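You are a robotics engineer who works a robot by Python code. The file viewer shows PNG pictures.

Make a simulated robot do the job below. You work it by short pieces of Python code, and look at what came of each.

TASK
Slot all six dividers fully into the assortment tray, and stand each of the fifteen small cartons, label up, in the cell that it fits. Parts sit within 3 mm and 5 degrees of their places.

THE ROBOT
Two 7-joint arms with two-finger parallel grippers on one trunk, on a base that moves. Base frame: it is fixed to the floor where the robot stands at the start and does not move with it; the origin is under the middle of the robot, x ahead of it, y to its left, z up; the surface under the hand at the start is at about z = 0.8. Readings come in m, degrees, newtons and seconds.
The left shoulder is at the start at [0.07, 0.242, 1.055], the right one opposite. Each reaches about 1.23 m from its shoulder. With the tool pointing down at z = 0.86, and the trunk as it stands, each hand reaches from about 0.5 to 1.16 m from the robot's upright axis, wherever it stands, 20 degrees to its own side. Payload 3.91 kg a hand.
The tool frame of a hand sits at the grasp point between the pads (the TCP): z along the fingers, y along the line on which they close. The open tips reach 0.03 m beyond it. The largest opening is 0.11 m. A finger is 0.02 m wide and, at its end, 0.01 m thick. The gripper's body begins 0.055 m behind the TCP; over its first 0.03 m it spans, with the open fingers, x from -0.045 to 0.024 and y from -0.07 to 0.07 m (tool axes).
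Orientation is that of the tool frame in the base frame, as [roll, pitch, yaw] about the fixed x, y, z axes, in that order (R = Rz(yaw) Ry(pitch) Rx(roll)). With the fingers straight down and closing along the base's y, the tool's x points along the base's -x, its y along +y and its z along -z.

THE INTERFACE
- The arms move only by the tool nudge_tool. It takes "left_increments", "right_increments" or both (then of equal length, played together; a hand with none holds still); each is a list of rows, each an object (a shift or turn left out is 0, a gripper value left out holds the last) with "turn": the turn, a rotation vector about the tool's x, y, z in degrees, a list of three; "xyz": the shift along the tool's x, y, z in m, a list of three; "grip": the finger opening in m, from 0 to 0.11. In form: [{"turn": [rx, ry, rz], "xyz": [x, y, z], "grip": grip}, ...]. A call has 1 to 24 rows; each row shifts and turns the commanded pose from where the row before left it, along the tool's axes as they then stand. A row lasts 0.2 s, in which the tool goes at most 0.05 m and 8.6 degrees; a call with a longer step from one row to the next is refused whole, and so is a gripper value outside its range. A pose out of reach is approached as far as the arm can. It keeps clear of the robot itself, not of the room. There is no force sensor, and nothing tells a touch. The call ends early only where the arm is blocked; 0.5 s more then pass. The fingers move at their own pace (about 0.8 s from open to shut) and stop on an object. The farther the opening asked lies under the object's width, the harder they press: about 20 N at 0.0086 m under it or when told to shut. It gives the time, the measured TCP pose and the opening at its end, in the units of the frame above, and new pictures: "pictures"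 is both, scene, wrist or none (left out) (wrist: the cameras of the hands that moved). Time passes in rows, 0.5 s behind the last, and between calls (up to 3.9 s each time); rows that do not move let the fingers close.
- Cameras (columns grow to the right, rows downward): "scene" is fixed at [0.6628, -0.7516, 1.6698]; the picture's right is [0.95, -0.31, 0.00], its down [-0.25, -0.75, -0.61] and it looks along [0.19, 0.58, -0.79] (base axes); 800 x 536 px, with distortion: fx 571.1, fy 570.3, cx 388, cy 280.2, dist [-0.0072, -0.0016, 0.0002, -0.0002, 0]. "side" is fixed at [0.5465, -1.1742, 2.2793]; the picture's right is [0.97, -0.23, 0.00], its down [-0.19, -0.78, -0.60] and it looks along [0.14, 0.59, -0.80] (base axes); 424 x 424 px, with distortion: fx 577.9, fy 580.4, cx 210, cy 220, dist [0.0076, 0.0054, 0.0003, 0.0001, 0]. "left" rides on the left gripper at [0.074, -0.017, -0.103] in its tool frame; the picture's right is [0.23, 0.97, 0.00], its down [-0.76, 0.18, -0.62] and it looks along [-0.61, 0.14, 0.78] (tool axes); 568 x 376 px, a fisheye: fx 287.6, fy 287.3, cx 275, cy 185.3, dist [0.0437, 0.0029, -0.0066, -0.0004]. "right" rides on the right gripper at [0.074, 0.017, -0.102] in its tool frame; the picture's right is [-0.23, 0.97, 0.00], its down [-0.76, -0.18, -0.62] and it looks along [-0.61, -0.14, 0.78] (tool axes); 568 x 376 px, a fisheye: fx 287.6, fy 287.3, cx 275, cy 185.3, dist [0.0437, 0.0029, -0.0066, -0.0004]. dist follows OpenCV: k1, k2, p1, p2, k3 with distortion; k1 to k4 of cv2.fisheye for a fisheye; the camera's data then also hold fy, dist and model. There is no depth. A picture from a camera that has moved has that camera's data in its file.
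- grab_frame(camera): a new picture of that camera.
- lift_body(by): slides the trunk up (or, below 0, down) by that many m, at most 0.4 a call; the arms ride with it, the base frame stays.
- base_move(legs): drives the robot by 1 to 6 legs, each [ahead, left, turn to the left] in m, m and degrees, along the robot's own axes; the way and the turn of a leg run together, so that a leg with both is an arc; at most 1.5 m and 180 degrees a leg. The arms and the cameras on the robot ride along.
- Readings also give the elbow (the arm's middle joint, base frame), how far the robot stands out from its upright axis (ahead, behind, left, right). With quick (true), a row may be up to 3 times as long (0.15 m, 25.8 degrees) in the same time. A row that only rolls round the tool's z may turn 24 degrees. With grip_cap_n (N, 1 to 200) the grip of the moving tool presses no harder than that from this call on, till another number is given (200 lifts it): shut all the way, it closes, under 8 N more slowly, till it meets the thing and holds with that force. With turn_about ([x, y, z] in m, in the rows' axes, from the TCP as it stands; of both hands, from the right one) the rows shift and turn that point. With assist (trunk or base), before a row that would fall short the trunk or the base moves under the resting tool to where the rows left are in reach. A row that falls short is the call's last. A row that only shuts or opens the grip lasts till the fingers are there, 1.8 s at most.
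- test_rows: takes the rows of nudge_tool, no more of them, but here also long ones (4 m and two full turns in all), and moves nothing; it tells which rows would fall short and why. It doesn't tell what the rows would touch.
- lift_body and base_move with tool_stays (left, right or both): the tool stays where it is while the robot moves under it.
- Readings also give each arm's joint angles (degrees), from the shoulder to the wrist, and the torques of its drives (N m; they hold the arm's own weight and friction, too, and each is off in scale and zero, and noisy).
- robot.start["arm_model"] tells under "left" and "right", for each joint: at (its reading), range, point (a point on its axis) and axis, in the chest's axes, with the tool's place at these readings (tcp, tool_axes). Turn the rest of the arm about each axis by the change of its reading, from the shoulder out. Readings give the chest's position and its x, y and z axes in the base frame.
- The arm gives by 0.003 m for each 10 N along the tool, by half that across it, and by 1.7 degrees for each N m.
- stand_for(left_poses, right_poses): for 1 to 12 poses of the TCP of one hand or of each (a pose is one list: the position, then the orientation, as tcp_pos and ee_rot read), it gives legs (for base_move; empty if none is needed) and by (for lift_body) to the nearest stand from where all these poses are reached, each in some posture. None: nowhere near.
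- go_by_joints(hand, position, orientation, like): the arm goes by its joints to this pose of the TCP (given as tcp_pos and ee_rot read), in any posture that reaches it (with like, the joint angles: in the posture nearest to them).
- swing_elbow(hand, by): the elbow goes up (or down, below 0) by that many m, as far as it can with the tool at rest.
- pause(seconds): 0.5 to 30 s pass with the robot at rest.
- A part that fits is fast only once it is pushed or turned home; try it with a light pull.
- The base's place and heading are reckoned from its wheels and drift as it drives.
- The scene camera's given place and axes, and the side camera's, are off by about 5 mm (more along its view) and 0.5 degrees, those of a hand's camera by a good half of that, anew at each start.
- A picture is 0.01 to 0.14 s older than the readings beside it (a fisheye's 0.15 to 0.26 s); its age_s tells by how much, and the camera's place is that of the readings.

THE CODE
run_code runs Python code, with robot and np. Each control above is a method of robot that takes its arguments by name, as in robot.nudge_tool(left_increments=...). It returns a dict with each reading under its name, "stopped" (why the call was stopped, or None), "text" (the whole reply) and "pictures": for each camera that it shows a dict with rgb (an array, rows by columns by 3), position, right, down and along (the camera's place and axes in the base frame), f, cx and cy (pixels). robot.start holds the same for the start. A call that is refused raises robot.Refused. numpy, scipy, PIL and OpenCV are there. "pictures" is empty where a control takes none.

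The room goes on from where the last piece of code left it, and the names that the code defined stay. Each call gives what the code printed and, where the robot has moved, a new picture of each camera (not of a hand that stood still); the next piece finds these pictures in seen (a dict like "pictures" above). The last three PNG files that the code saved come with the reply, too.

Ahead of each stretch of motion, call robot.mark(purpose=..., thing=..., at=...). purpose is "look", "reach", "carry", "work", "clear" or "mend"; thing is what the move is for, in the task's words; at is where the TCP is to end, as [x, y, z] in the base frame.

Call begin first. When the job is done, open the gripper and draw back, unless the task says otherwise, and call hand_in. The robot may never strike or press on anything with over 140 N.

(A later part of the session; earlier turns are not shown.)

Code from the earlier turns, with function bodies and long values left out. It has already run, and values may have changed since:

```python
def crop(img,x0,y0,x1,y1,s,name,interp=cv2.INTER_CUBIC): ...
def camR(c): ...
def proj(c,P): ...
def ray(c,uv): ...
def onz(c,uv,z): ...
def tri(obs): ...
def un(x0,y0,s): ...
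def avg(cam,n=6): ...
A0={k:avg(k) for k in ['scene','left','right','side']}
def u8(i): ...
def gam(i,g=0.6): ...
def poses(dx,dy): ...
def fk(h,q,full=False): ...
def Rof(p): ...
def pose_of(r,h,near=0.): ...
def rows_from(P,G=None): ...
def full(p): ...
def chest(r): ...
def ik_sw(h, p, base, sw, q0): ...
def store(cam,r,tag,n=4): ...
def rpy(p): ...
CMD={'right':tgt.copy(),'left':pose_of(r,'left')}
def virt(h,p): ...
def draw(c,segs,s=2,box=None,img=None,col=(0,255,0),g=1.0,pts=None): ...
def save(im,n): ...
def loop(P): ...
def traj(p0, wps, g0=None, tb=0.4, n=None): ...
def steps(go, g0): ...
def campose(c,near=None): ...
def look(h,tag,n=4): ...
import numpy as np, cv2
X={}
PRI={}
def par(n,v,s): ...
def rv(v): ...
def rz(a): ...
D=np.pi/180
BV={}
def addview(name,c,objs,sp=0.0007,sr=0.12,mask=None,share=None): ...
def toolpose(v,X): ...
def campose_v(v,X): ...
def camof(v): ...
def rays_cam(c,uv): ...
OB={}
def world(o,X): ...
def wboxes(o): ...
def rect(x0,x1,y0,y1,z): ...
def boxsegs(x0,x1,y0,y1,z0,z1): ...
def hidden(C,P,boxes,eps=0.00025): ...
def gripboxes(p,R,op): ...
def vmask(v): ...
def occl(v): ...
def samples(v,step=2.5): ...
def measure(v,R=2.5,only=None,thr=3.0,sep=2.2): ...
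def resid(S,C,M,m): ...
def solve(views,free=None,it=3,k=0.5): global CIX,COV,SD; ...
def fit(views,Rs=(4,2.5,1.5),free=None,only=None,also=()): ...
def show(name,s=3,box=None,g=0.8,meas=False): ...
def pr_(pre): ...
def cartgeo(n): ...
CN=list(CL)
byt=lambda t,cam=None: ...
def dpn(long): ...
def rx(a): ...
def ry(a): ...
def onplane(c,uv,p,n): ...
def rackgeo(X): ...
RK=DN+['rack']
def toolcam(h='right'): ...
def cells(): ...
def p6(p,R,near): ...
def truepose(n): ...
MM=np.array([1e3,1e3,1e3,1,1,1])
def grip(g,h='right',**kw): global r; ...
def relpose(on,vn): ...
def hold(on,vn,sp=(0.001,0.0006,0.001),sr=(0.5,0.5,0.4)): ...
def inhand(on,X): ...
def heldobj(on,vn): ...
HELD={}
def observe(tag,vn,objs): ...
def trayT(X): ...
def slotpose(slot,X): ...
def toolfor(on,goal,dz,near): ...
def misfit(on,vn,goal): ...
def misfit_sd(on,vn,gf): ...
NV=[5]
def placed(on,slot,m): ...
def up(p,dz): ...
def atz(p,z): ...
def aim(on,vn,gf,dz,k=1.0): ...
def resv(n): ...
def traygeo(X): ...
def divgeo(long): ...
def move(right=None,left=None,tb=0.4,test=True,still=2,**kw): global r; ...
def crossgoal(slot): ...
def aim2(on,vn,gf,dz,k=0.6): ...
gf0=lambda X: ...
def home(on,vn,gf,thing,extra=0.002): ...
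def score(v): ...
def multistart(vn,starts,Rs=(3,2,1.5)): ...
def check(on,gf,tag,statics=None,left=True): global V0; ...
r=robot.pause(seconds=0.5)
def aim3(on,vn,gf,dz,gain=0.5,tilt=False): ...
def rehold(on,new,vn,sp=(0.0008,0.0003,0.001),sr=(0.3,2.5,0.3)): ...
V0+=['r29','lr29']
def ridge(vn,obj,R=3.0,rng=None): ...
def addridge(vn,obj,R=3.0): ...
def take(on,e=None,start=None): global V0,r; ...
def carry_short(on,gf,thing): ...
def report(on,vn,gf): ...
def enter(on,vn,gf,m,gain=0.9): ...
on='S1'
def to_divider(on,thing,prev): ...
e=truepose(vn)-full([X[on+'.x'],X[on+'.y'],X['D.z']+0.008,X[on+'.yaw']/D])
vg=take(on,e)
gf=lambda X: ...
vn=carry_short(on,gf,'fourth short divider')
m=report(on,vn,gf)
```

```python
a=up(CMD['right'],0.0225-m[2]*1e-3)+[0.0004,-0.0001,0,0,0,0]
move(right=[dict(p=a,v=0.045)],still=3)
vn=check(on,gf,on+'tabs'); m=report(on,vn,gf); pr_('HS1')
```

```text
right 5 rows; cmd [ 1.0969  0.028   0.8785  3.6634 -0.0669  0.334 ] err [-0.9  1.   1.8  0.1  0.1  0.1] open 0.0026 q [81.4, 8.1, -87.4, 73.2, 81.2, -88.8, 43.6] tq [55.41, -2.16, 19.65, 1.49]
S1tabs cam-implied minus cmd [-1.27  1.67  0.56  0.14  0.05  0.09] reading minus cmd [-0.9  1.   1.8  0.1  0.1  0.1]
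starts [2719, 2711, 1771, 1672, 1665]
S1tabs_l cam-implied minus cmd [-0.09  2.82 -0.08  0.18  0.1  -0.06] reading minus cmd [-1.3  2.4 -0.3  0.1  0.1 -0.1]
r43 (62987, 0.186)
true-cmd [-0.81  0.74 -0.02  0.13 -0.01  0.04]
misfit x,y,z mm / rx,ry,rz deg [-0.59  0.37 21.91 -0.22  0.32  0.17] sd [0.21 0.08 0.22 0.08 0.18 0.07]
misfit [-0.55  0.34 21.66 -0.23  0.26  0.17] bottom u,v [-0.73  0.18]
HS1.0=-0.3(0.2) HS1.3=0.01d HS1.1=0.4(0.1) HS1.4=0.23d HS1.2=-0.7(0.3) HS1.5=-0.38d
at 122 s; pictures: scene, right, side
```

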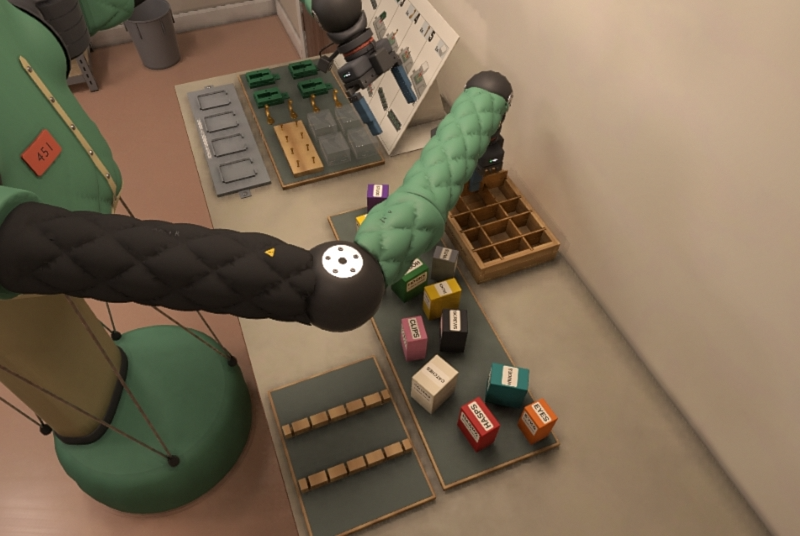

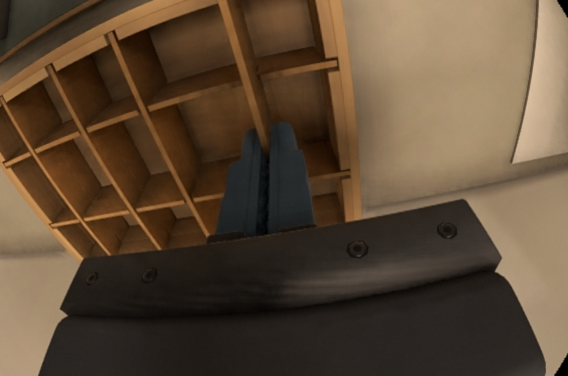

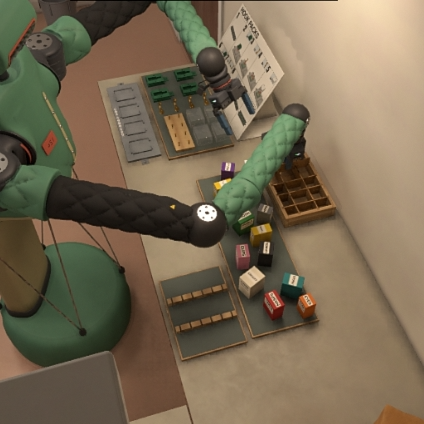

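```python
robot.mark(purpose='work',thing='fourth short divider',at=[1.097,0.028,0.857])
vn,m=enter(on,vn,gf,m)
free=(truepose(vn)-CMD['right'])[2]<0.0013 and abs(m[4])<0.6 and m[2]<17.8
print('free',free)
if free: vn=home(on,vn,gf,'fourth short divider')
save(show('l'+vn,7,(175,55,375,175),g=0.7),'a.png')
```

```text
right 5 rows; cmd [ 1.0975  0.0278  0.8734  3.5412 -0.0669  0.334 ] err [-0.9  1.2  0.9  0.2  0.1  0.6] open 0.0026 q [81.3, 8.0, -87.9, 72.6, 81.7, -88.5, 43.3] tq [51.78, -2.82, 17.23, 1.09]
S1in cam-implied minus cmd [-2.09  2.18  2.6   0.25  0.04  0.58] reading minus cmd [-0.9  1.2  0.9  0.2  0.1  0.6]
starts [2674, 2674, 2672, 1684, 1423]
S1in_l cam-implied minus cmd [-0.08  2.82 -0.06  0.18  0.11 -0.07] reading minus cmd [-1.4  2.5 -0.4  0.1  0.2 -0.1]
r44 (65562, 0.185)
true-cmd [-1.21  0.79  2.15  0.23  0.04  0.38]
misfit x,y,z mm / rx,ry,rz deg [-0.37  0.14 18.61 -0.18  0.65  0.17] sd [0.2  0.07 0.18 0.07 0.17 0.06]
misfit [-0.36  0.14 18.58 -0.18  0.65  0.17] bottom u,v [-0.81  0.01]
free False
at 123 s; pictures: scene, right, side, a.png
```

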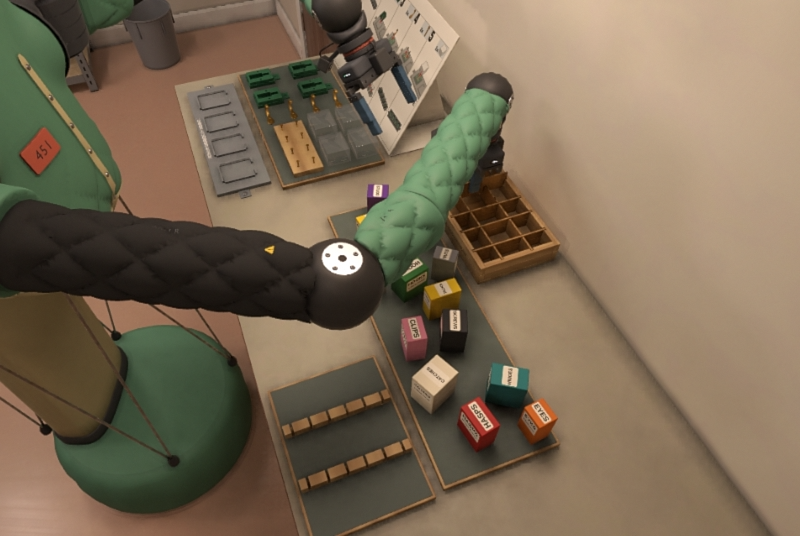

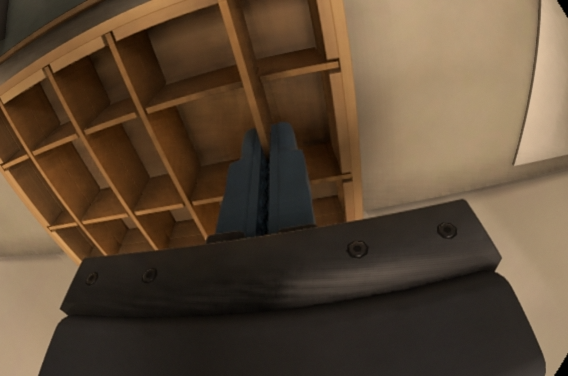

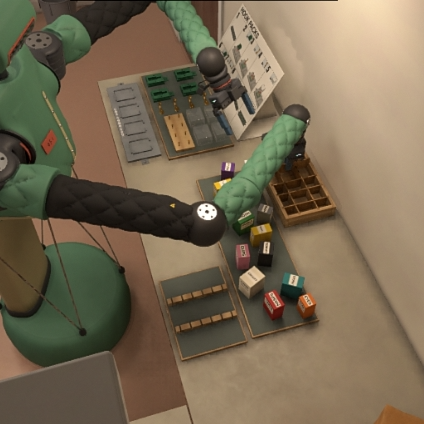

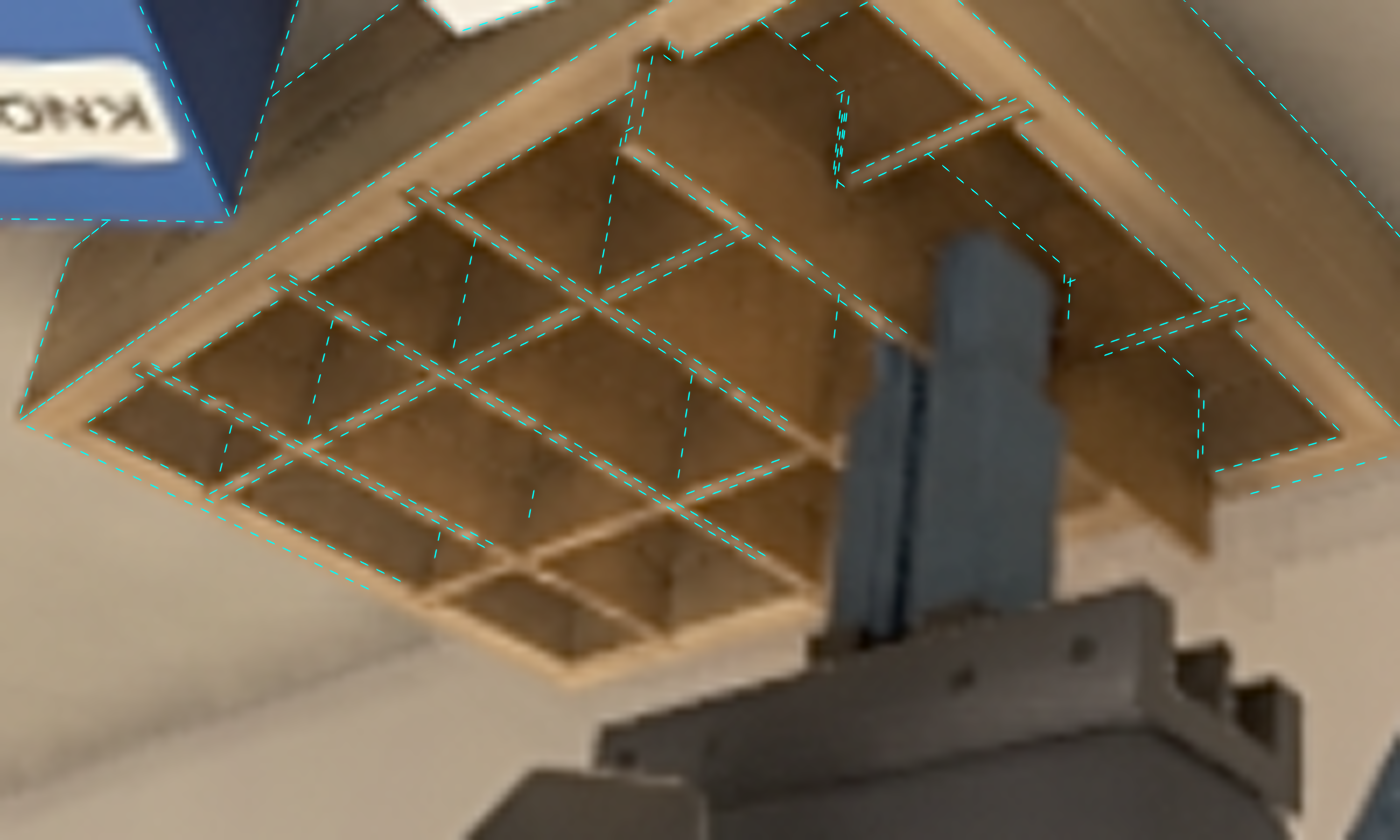

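```python
robot.mark(purpose='mend',thing='fourth short divider',at=[1.098,0.028,0.873])
a=CMD['right']+[0.0009,0.0,0.0015,0,0,-0.45]
move(right=[dict(p=a,t=0.2),dict(p=a,t=0.2),dict(p=up(a,-0.0025),v=0.012)],tb=0.2,still=2)
vn=check(on,gf,on+'in2'); m=report(on,vn,gf)
save(show('l'+vn,7,(175,55,375,175),g=0.7),'a.png')
```

```text
right 5 rows; cmd [ 1.0984  0.0278  0.8724  3.5412 -0.0669 -0.116 ] err [-3.2  1.3  2.5  0.1  0.2  0.5] open 0.0026 q [81.2, 8.1, -87.9, 72.7, 81.4, -88.1, 43.3] tq [52.48, -1.6, 16.86, 0.62]
S1in2 cam-implied minus cmd [-2.99  1.6   2.18  0.14  0.12  0.79] reading minus cmd [-3.2  1.3  2.5  0.1  0.2  0.5]
starts [2622, 2622, 2622, 1635, 1466]
S1in2_l cam-implied minus cmd [-0.09  2.82 -0.08  0.18  0.11 -0.06] reading minus cmd [-1.4  2.4 -0.4  0.1  0.2 -0.1]
r45 (68197, 0.185)
true-cmd [-1.79  0.4   2.05  0.15  0.19  0.62]
misfit x,y,z mm / rx,ry,rz deg [ 0.01 -0.31 17.45 -0.01  0.47  0.1 ] sd [0.2  0.06 0.16 0.06 0.16 0.06]
misfit [ 0.02 -0.31 17.53  0.    0.55  0.1 ] bottom u,v [-0.36 -0.31]
at 125 s; pictures: scene, side, a.png
```

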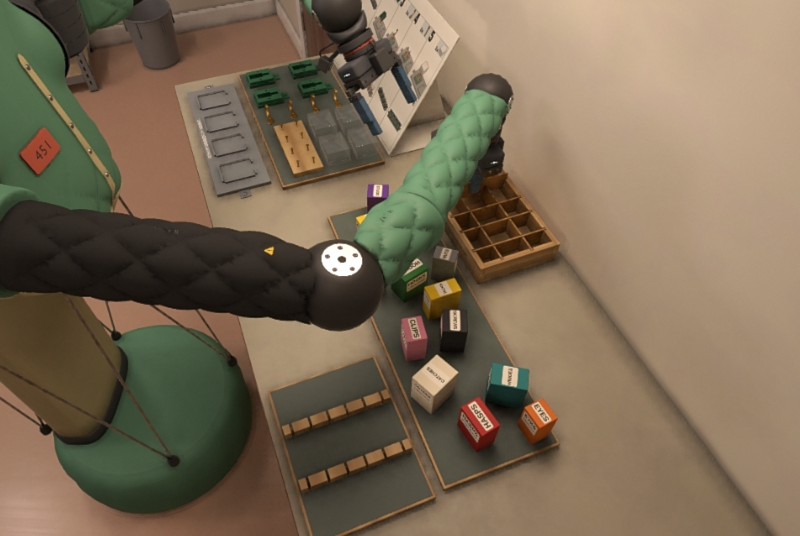

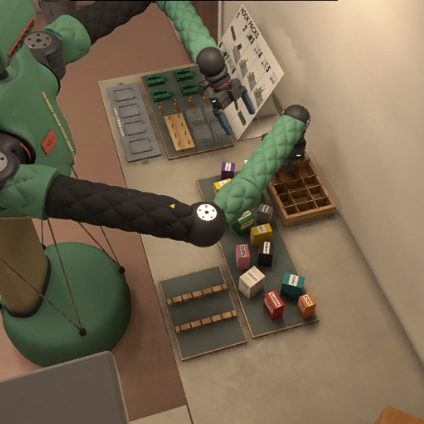

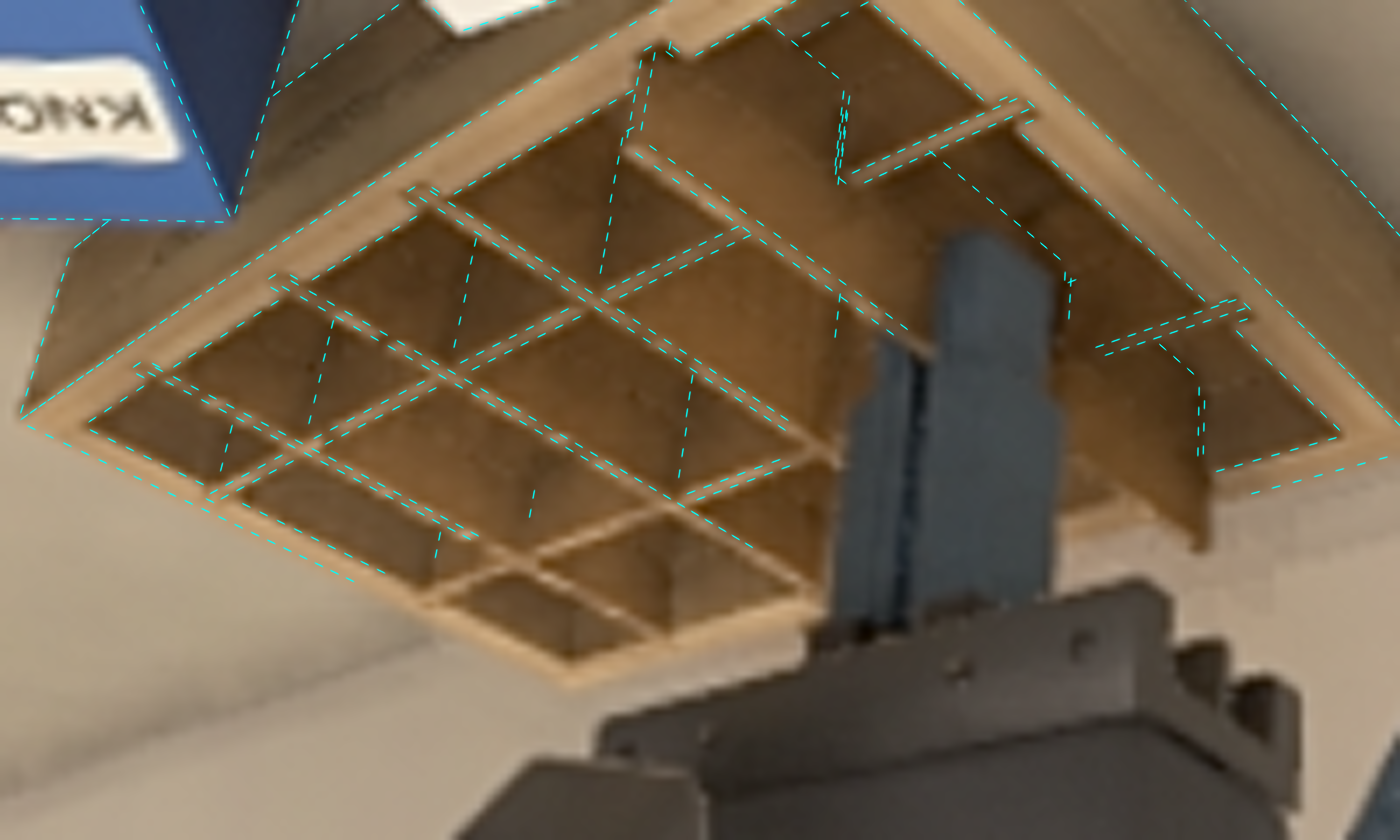

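```python
def occl(v):
    B=[b for n in v['objs'] for b in wboxes(OB[n])]
    if 'own' in v: B+=gripboxes(*toolpose(v,X),v['c'].get('open',0.11))
    if v.get('hand'):
        w=BV[v['hand']]; p,R=toolpose(w,X); B+=gripboxes(p,R,w['c']['open'])
        B+=[(p,R,np.array([-0.026,-0.072,-0.26]),np.array([0.028,0.072,-0.052])),(p,R,np.array([-0.048,-0.05,-0.26]),np.array([0.04,0.05,-0.075])),(p,R,np.array([0.0,-0.02,-0.16]),np.array([0.11,0.05,-0.08]))]
    return B
for n in['r44','lr44','r45','lr45']: V0.remove(n)
a=CMD['right']+[0.0,0.0,0.0052,0,0,-0.3]
move(right=[dict(p=a,t=0.3)],tb=0.2,still=3)
OB['S1b']=dict(OB['S1']); HELD['S1b']=inhand('S1',X)
for i,s in enumerate((0.0003,0.0003,0.0004,0.3*D,1.0*D,0.3*D)): par(f'HS1b.{i}',0,s)
on='S1b'
vn=check(on,gf,'S1free'); print(*addridge('l'+vn,on+'@'+vn,2),sep='\n'); m=report(on,vn,gf); pr_('HS1b')
save(show('l'+vn,7,(175,55,375,175),g=0.7),'a.png')
```

```text
right 3 rows; cmd [ 1.0984  0.0278  0.8776  3.5412 -0.0669 -0.416 ] err [-2.6  0.2 -0.3  0.2  0.1  0.1] open 0.0026 q [81.4, 8.3, -87.8, 73.4, 81.0, -87.9, 43.7] tq [55.13, -3.32, 19.48, 0.83]
S1free cam-implied minus cmd [-2.81  0.68 -0.84  0.18  0.08  0.32] reading minus cmd [-2.6  0.2 -0.3  0.2  0.1  0.1]
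starts [2671, 2671, 2062, 1723, 1703]
S1free_l cam-implied minus cmd [ 0.02  2.82  0.03  0.18  0.11 -0.07] reading minus cmd [-1.3  2.4 -0.3  0.1  0.2 -0.1]
r46 (65634, 0.185)
true-cmd [-1.69  0.33  0.26  0.21  0.1   0.15]
misfit x,y,z mm / rx,ry,rz deg [ 0.28 -0.25 20.9  -0.13  0.82  0.24] sd [0.27 0.1  0.33 0.11 0.38 0.1 ]
[0.03 0.05 0.08 0.1  0.13 0.15 0.17 0.2  0.22 0.25 0.27 0.3  0.32 0.34]
[ 0.   0.1  0.1  0.1  0.4  0.2  0.   0.  -0.1 -0.1  0.   0.  -0.1 -0.1]
misfit [ 0.3  -0.25 20.83 -0.14  0.95  0.23] bottom u,v [-0.36 -0.35]
HS1b.0=-0.1(0.2) HS1b.1=0.1(0.1) HS1b.2=0.1(0.3) HS1b.3=0.03d HS1b.4=1.18d HS1b.5=-0.07d
at 126 s; pictures: scene, right, side, a.png
```

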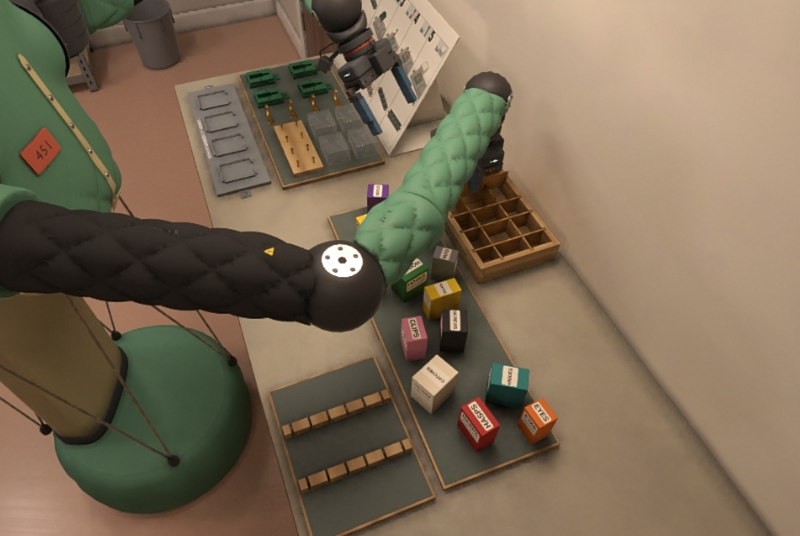

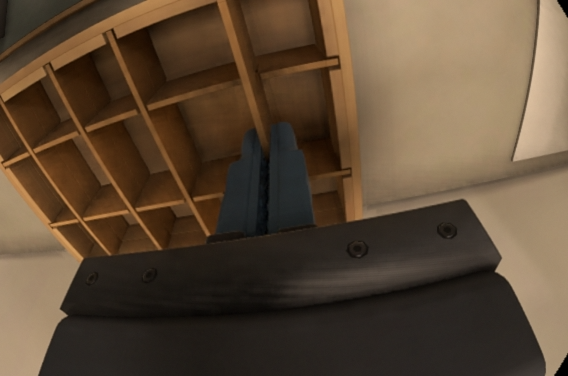

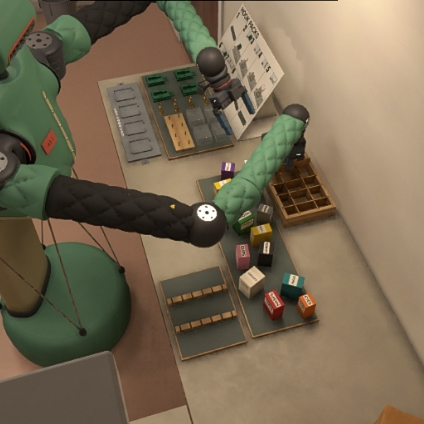

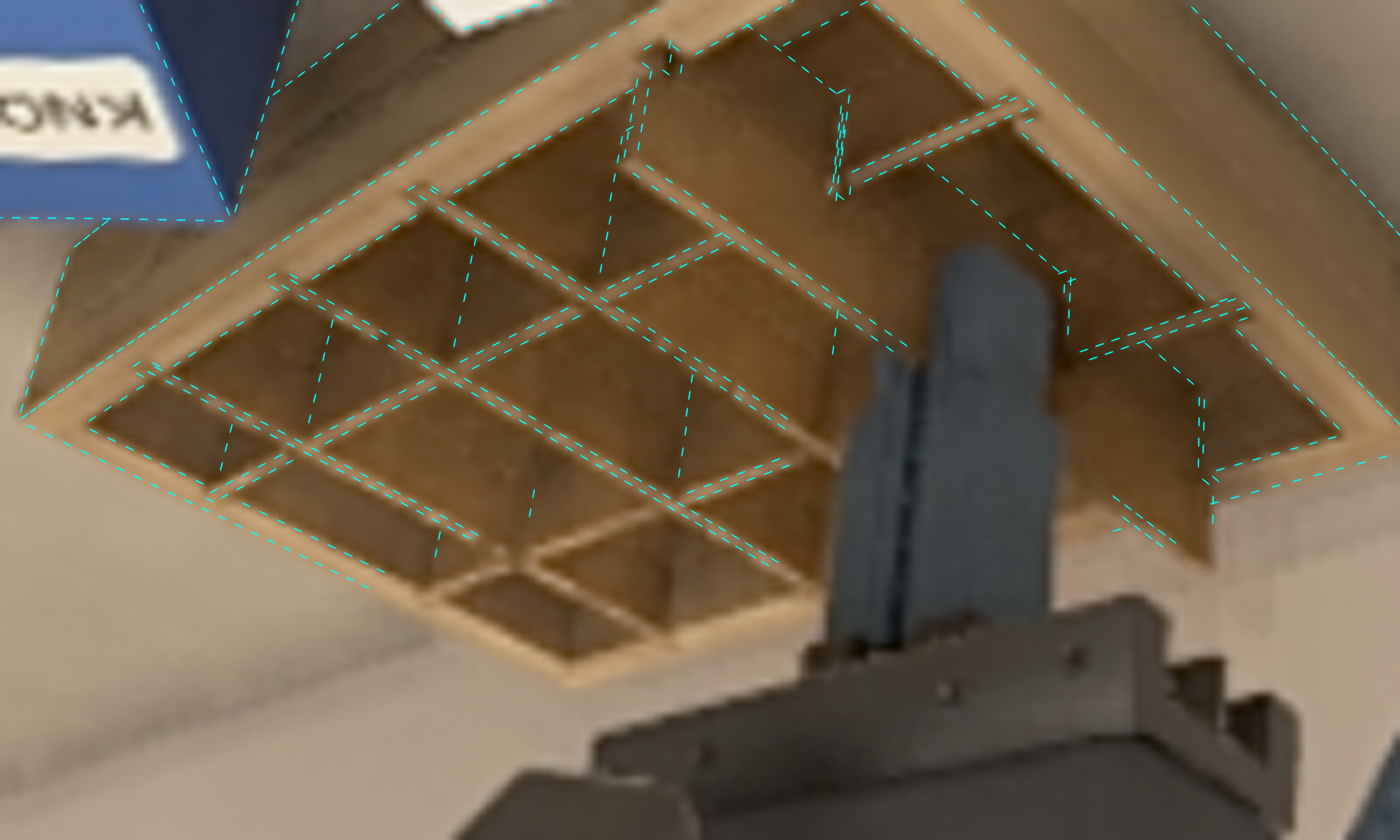

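```python
a=CMD['right']+[-0.0003,0.0002,-0.0002,-0.1,0,-0.75]
move(right=[dict(p=a,t=0.2)],tb=0.2,still=2)
vn=check(on,gf,'S1level'); m=report(on,vn,gf); pr_('HS1b')
```

```text
right 2 rows; cmd [ 1.0981  0.028   0.8774  3.4412 -0.0669 -1.166 ] err [-0.8  0.8 -1.1  0.4  0.2  0.1] open 0.0026 q [81.3, 8.6, -87.8, 74.0, 80.3, -87.2, 44.1] tq [55.44, -2.24, 18.99, 1.63]
S1level cam-implied minus cmd [-2.23  0.69  0.15  0.3   0.18  0.06] reading minus cmd [-0.8  0.8 -1.1  0.4  0.2  0.1]
starts [2776, 2772, 2453, 1667, 1586]
S1level_l cam-implied minus cmd [-0.09  2.72  0.02  0.18  0.1  -0.06] reading minus cmd [-1.3  2.3 -0.3  0.1  0.1 -0.1]
r47 (68292, 0.184)
true-cmd [-1.45  0.68 -0.34  0.31  0.12  0.03]
misfit x,y,z mm / rx,ry,rz deg [ 0.28  0.27 20.07 -0.11  0.07  0.22] sd [0.24 0.08 0.23 0.08 0.24 0.08]
misfit [ 0.29  0.27 20.02 -0.11  0.13  0.21] bottom u,v [0.2  0.19]
HS1b.0=0.0(0.2) HS1b.1=0.0(0.1) HS1b.2=0.1(0.3) HS1b.3=0.02d HS1b.4=1.22d HS1b.5=-0.05d
at 127 s; pictures: scene, side
```

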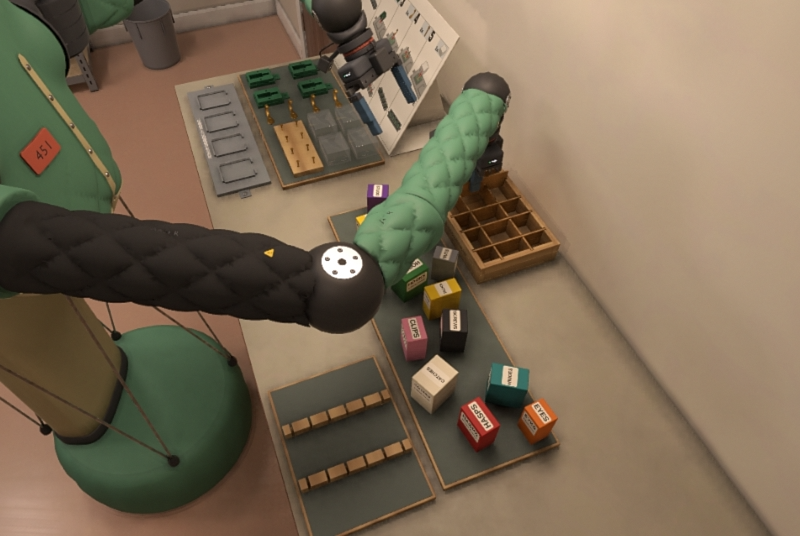

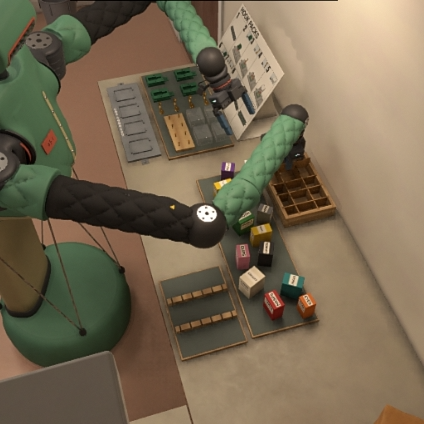

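```python
robot.mark(purpose='work',thing='fourth short divider',at=[1.097,0.028,0.857])
move(right=[dict(p=up(CMD['right'],-0.0042),v=0.012)],tb=0.2,still=2)
vn=check(on,gf,on+'in3'); m=report(on,vn,gf)
free=(truepose(vn)-CMD['right'])[2]<0.0013 and abs(m[4])<0.6 and m[2]<17.3
print('free',free)
if free: vn=home(on,vn,gf,'fourth short divider')
save(show('l'+vn,7,(175,45,375,165),g=0.7),'a.png')
```

```text
right 3 rows; cmd [ 1.0981  0.028   0.8732  3.4412 -0.0669 -1.166 ] err [-0.2  1.   0.5  0.4  0.1  0.1] open 0.0026 q [81.1, 8.5, -87.9, 73.9, 80.1, -87.0, 44.0] tq [54.36, -3.02, 18.77, 0.87]
S1bin3 cam-implied minus cmd [-1.93  0.94  0.24  0.29  0.16  0.  ] reading minus cmd [-0.2  1.   0.5  0.4  0.1  0.1]
starts [2779, 2773, 2247, 1619, 1591]
S1bin3_l cam-implied minus cmd [-0.09  2.82  0.03  0.18  0.1  -0.06] reading minus cmd [-1.3  2.4 -0.3  0.1  0.2 -0.1]
r48 (70894, 0.184)
true-cmd [-1.25  0.77  0.74  0.33  0.13 -0.03]
misfit x,y,z mm / rx,ry,rz deg [ 0.53  0.33 16.84 -0.1   0.15  0.22] sd [0.23 0.07 0.18 0.07 0.19 0.07]
misfit [ 0.52  0.33 16.85 -0.1   0.13  0.22] bottom u,v [0.43 0.26]
free True
right 6 rows; cmd [ 1.0974  0.0281  0.8548  3.4421 -0.0669 -1.166 ] err [-0.7  0.9  1.8  0.2  0.1 -0.1] open 0.0026 q [80.0, 8.4, -88.2, 73.5, 79.1, -86.2, 44.0] tq [51.63, -3.11, 17.08, 0.55]
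S1bhome cam-implied minus cmd [-1.84  0.8   2.99  0.21  0.01 -0.05] reading minus cmd [-0.7  0.9  1.8  0.2  0.1 -0.1]
starts [2526, 2523, 1550, 1439, 1069]
S1bhome_l cam-implied minus cmd [-0.18  2.82  0.05  0.18  0.11 -0.07] reading minus cmd [-1.4  2.4 -0.3  0.1  0.2 -0.1]
r49 (73314, 0.184)
true-cmd [-1.04  0.84  1.54  0.22  0.01 -0.15]
misfit x,y,z mm / rx,ry,rz deg [ 0.13  0.51 -0.66 -0.25 -0.02  0.11] sd [0.22 0.06 0.16 0.07 0.16 0.06]
at 130 s; pictures: scene, right, side, a.png
```

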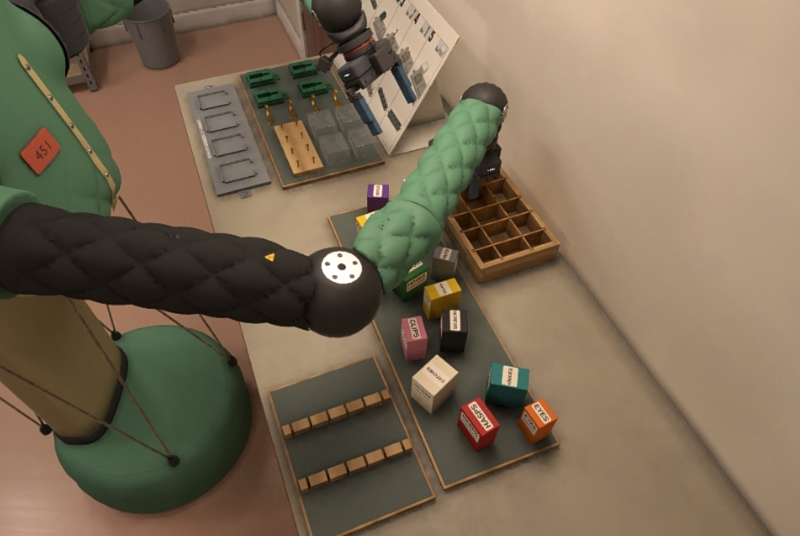

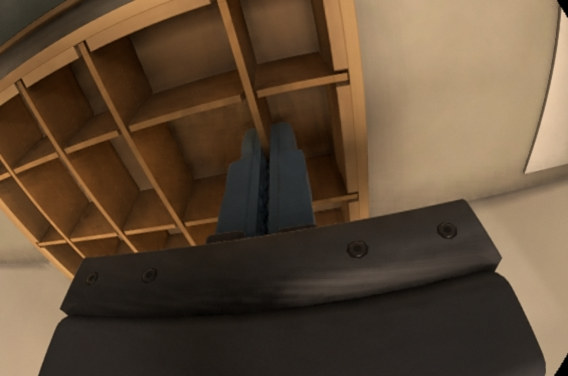

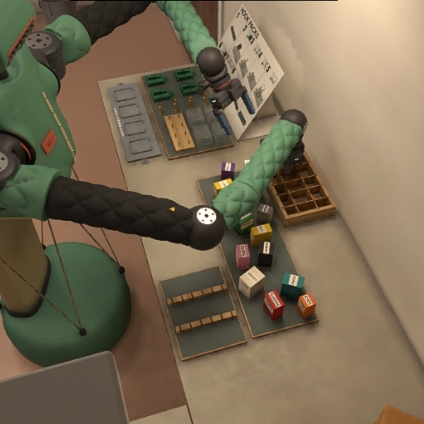

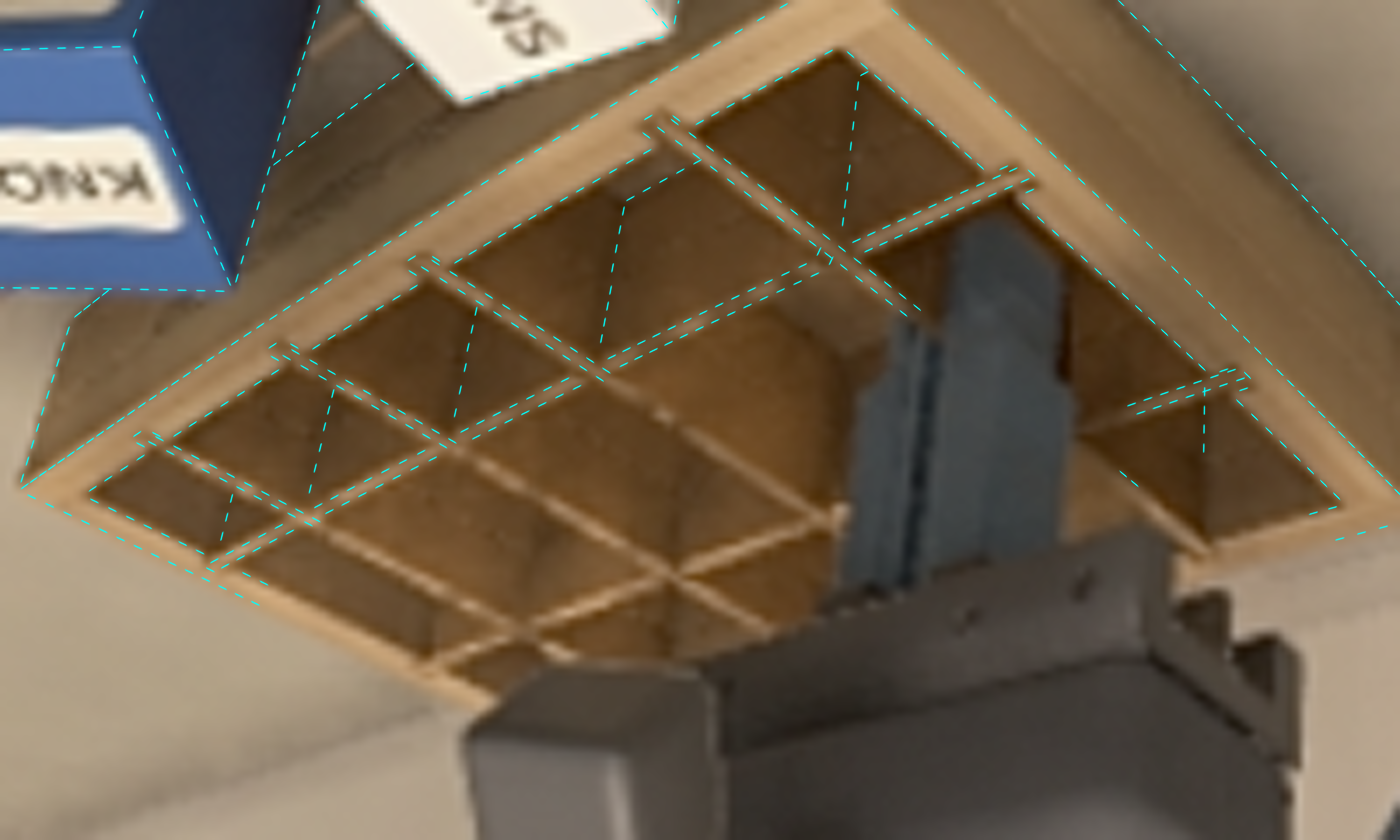

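```python
placed('S1','v4',misfit(on,vn,gf(X))*[1,1,0.5,1,1,1])
def totray(P): p,R=trayT(X); return (np.atleast_2d(P)-p)@R
par('W.u',0.104,0.02); par('W.yaw',0,0.03)
OB['wall']=dict(pn=['W.u','W.yaw'],pose=lambda X:(np.array([1.102,-0.0494,X['T.z']-X['T.ho']]),rz(3.53*D+X['W.yaw'])),geo=lambda X:([((X['W.u'],-0.5,0),(X['W.u'],0.25,0))],[]))
zt=X['T.z']-X['T.ho']
for n,pts in [('r42',[(357,190),(450,174),(560,155)]),('r20',[(62,237),(150,226),(215,213)]),('l2',[(385,100),(440,88),(175,172),(240,148)])]:
    print(n,totray([onz(camof(n),p,zt) for p in pts]).round(4).tolist())
for n in['r42','r20']: BV[n]['objs'].append('wall')
save(np.vstack([show('r42',2.5,(0,100,568,260)),show('r20',2.5,(0,100,568,260))]),'a.png')
for n in['r42','r20']: BV[n]['objs'].remove('wall')
def handsegs(vn):
    p,R=toolpose(BV[vn],X); S=boxsegs(-0.045,0.024,-0.07,0.07,-0.085,-0.055)
    for z in(-0.12,-0.19):
        S+=loop([(0.05*np.cos(a),0.05*np.sin(a),z) for a in np.linspace(0,2*np.pi,16,endpoint=False)])
    return np.array(S)@R.T+p
save(draw(camof('lr20'),handsegs('r20'),3.5,(60,100,400,260),g=0.6),'b.png')
c=dict(camof('sc1')); c['rgb']=u8(A0['scene']['rgb']); p0=truepose('r0'); 
save(draw(c,handsegs('r0'),5,(250,240,400,470),g=0.6),'c.png')
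```

```text
r42 [[0.1056, 0.1345, -0.0473], [0.1074, 0.2307, -0.0473], [0.1129, 0.3915, -0.0473]]
r20 [[0.1054, -0.3906, -0.0473], [0.1083, -0.2414, -0.0473], [0.1045, -0.1615, -0.0473]]
l2 [[0.1114, 0.1228, -0.0473], [0.1194, 0.2063, -0.0473], [0.1182, -0.5708, -0.0473], [0.1153, -0.2258, -0.0473]]
at 130 s; pictures: a.png, b.png, c.png
```

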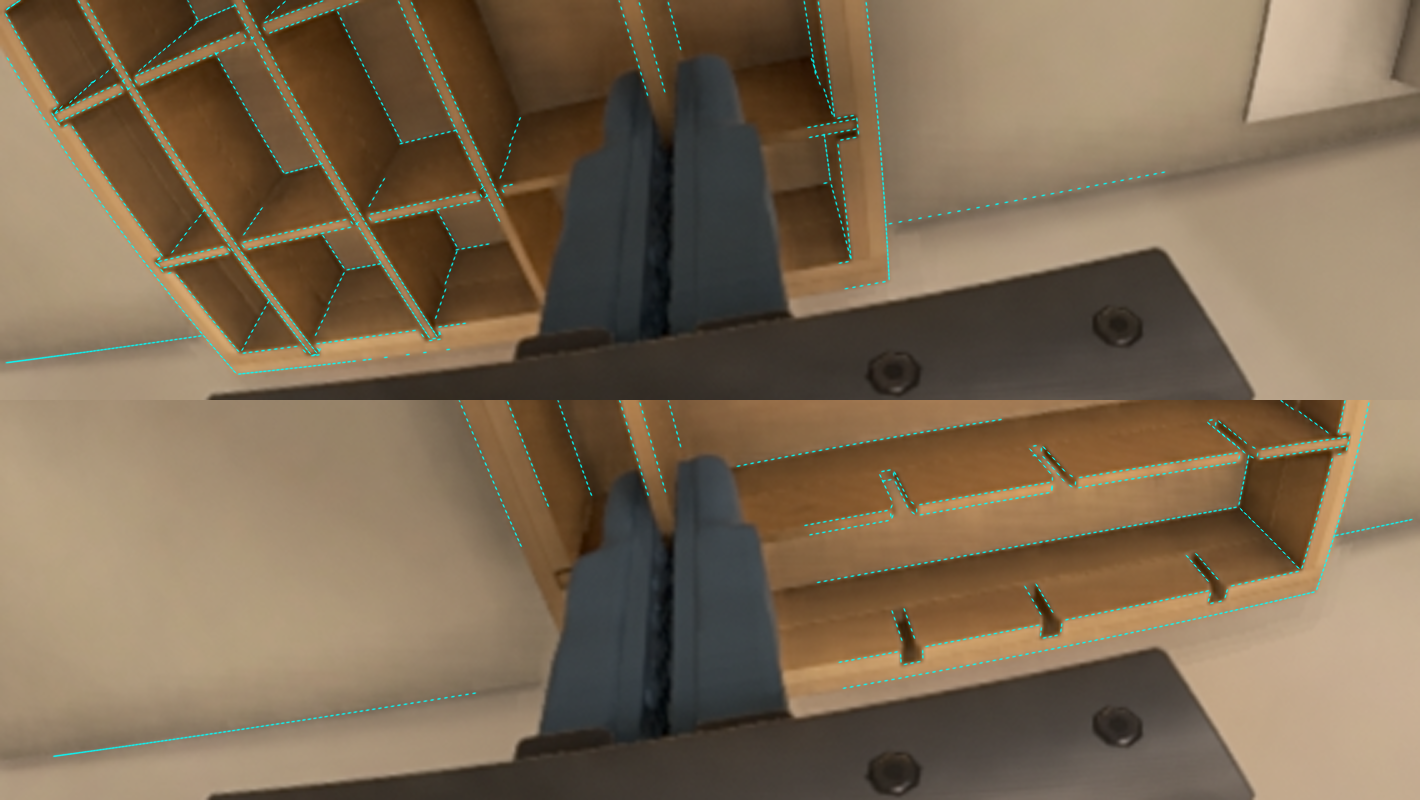

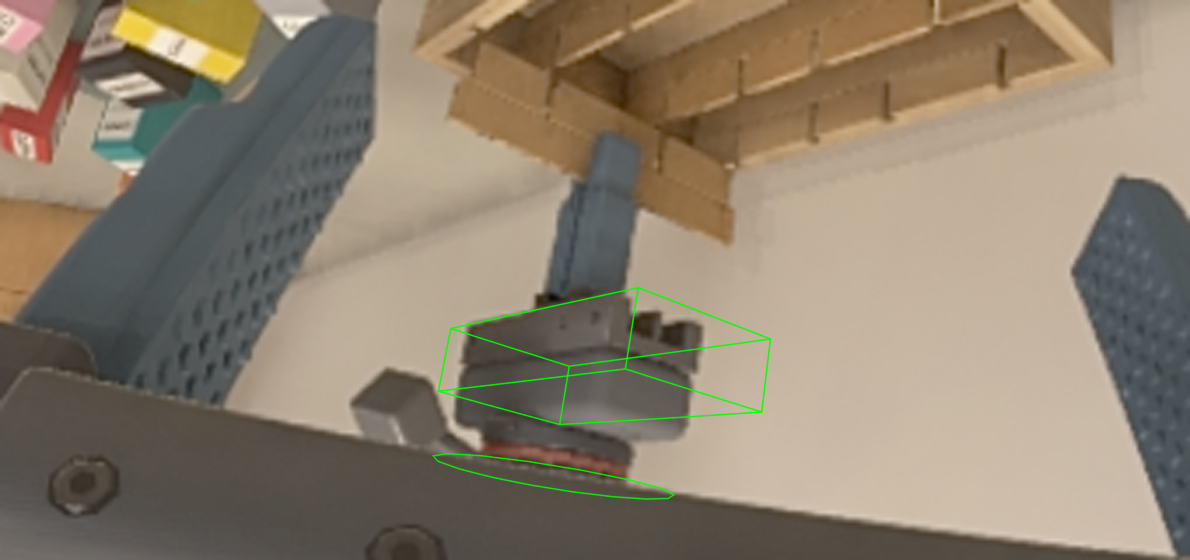

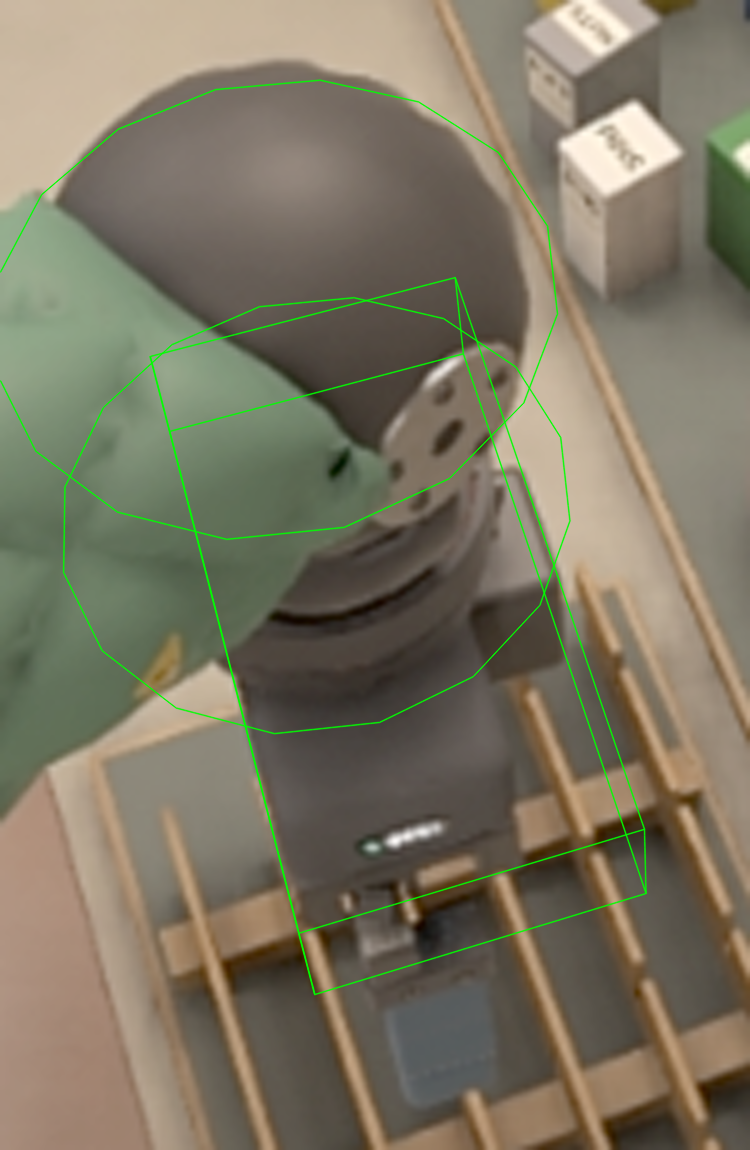

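```python
X['SCREWS.d']=0.045; PRI['SCREWS.d']=(0.045,0.0005); X['STUDS.d']=0.0368; PRI['STUDS.d']=(0.0368,0.001)
vs=[n for n in['sc0','sd0','sc1','l0','l1','l2','r0','r1','r2','r3','r5','r13']]
for R in(2.5,1.5):
    for n in vs: measure(BV[n],R,only=['SCREWS','STUDS'])
    for n in V0:
        if n not in vs:
            for o in('SCREWS','STUDS'): BV[n]['meas'].pop(o,None)
    solve(V0,free=lambda n:n.split('.')[0] in('SCREWS','STUDS'))
solve(V0)
CU={}
for n in CN:
    sw=n in('PINSa','HOOKS'); yaw=X[n+'.yaw']/D+(90 if sw else 0); su,sv=(X[n+'.d'],X[n+'.w']) if sw else (X[n+'.w'],X[n+'.d'])
    CU[n]=dict(yaw=yaw,su=su,sv=sv,sw=sw); print(n,np.round([X[n+'.x'],X[n+'.y']],4),round(yaw,1),np.round([su*1e3,sv*1e3],1),'sd',np.round([SD[n+'.x']*1e3,SD[n+'.yaw']/D],2))
def poly(cx,cy,yaw,x0,x1,y0,y1): return np.array([(x0,y0),(x1,y0),(x1,y1),(x0,y1)])@rz(yaw*D)[:2,:2].T+[cx,cy]
def pdist(A,B):
    def pts(P): return np.vstack([P[i]+np.linspace(0,1,40)[:,None]*(P[(i+1)%4]-P[i]) for i in range(4)])
    a=(pts(A)*1e4).astype(np.float32); Bc=(B*1e4).astype(np.float32).reshape(-1,1,2)
    return min(-cv2.pointPolygonTest(Bc,(float(p[0]),float(p[1])),True) for p in a)/1e4
def clear(n,ax,extra=0.006,off=0):
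    c=CU[n]; s=c['sv'] if ax=='v' else c['su']; yaw=c['yaw']+(0 if ax=='v' else 90); out=[]
    for k in(-1,1):
        y0,y1=sorted([k*(s/2+extra),k*(s/2+extra+0.0105)]); F=poly(X[n+'.x'],X[n+'.y'],yaw,off-0.0105,off+0.0105,y0,y1)
        for o in CN:
            if o!=n:
                d=pdist(F,poly(X[o+'.x'],X[o+'.y'],CU[o]['yaw'],-CU[o]['su']/2,CU[o]['su']/2,-CU[o]['sv']/2,CU[o]['sv']/2))
                if d<0.012: out.append((o,round(d*1e3,1)))
    return out
for n in CN: print(n,'v:',clear(n,'v'),'u:',clear(n,'u'))
pr_('C.')
save(show('sc0',4,(320,165,570,470)),'a.png')
```

```text
STUDS [0.8968 0.0513] -20.4 [40.8 37.3] sd [0.2  0.18]
PINSa [0.9682 0.0479] 78.1 [33.9 29.5] sd [0.18 0.07]
TACKSa [ 0.8649 -0.0172] 6.7 [57.7 29.6] sd [0.18 0.08]
KNOBS [ 0.9494 -0.0385] -38.1 [57.4 53.3] sd [0.16 0.05]
NUTSa [ 0.8371 -0.0803] 22.1 [41.5 29. ] sd [0.17 0.09]
PINSb [ 0.8295 -0.1391] 18.2 [33.2 30. ] sd [0.16 0.11]
HOOKS [ 0.8924 -0.1541] 109.1 [42. 53.] sd [0.15 0.08]
NUTSb [ 0.9648 -0.1442] -33.8 [41.1 28.5] sd [0.14 0.11]
TACKSb [ 0.9312 -0.2167] 3.2 [57.6 30. ] sd [0.15 0.17]
SCREWS [ 0.9262 -0.2847] -21.1 [41.6 43.7] sd [0.16 0.2 ]
CLIPS [ 0.8563 -0.2786] -6.6 [33.2 45.3] sd [0.17 0.17]
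CATCHES [ 0.8586 -0.3695] 26.9 [57.4 45.7] sd [0.18 0.05]
HINGES [ 0.968 -0.408] -29.8 [57.7 37. ] sd [0.2  0.12]
HASPS [ 0.898  -0.4544] 12.5 [33.7 53.2] sd [0.21 0.08]
EYES [ 0.9861 -0.4779] 9.4 [33.3 37.1] sd [0.23 0.25]
STUDS v: [] u: []
PINSa v: [] u: []
TACKSa v: [] u: [('KNOBS', 11.4)]
KNOBS v: [] u: []
NUTSa v: [('PINSb', 6.9)] u: []
PINSb v: [('NUTSa', 6.1)] u: [('HOOKS', 2.8)]
HOOKS v: [('NUTSb', 4.9), ('PINSb', 9.0)] u: [('TACKSb', 12.0)]
NUTSb v: [] u: []
TACKSb v: [('SCREWS', 10.4)] u: []
SCREWS v: [] u: []
CLIPS v: [] u: [('SCREWS', 12.0)]
CATCHES v: [] u: []
HINGES v: [] u: []
HASPS v: [] u: []
EYES v: [('HINGES', 4.3)] u: []
C.z=875.7(0.3) C.h=65.0(0.0)
at 130 s; pictures: a.png
```

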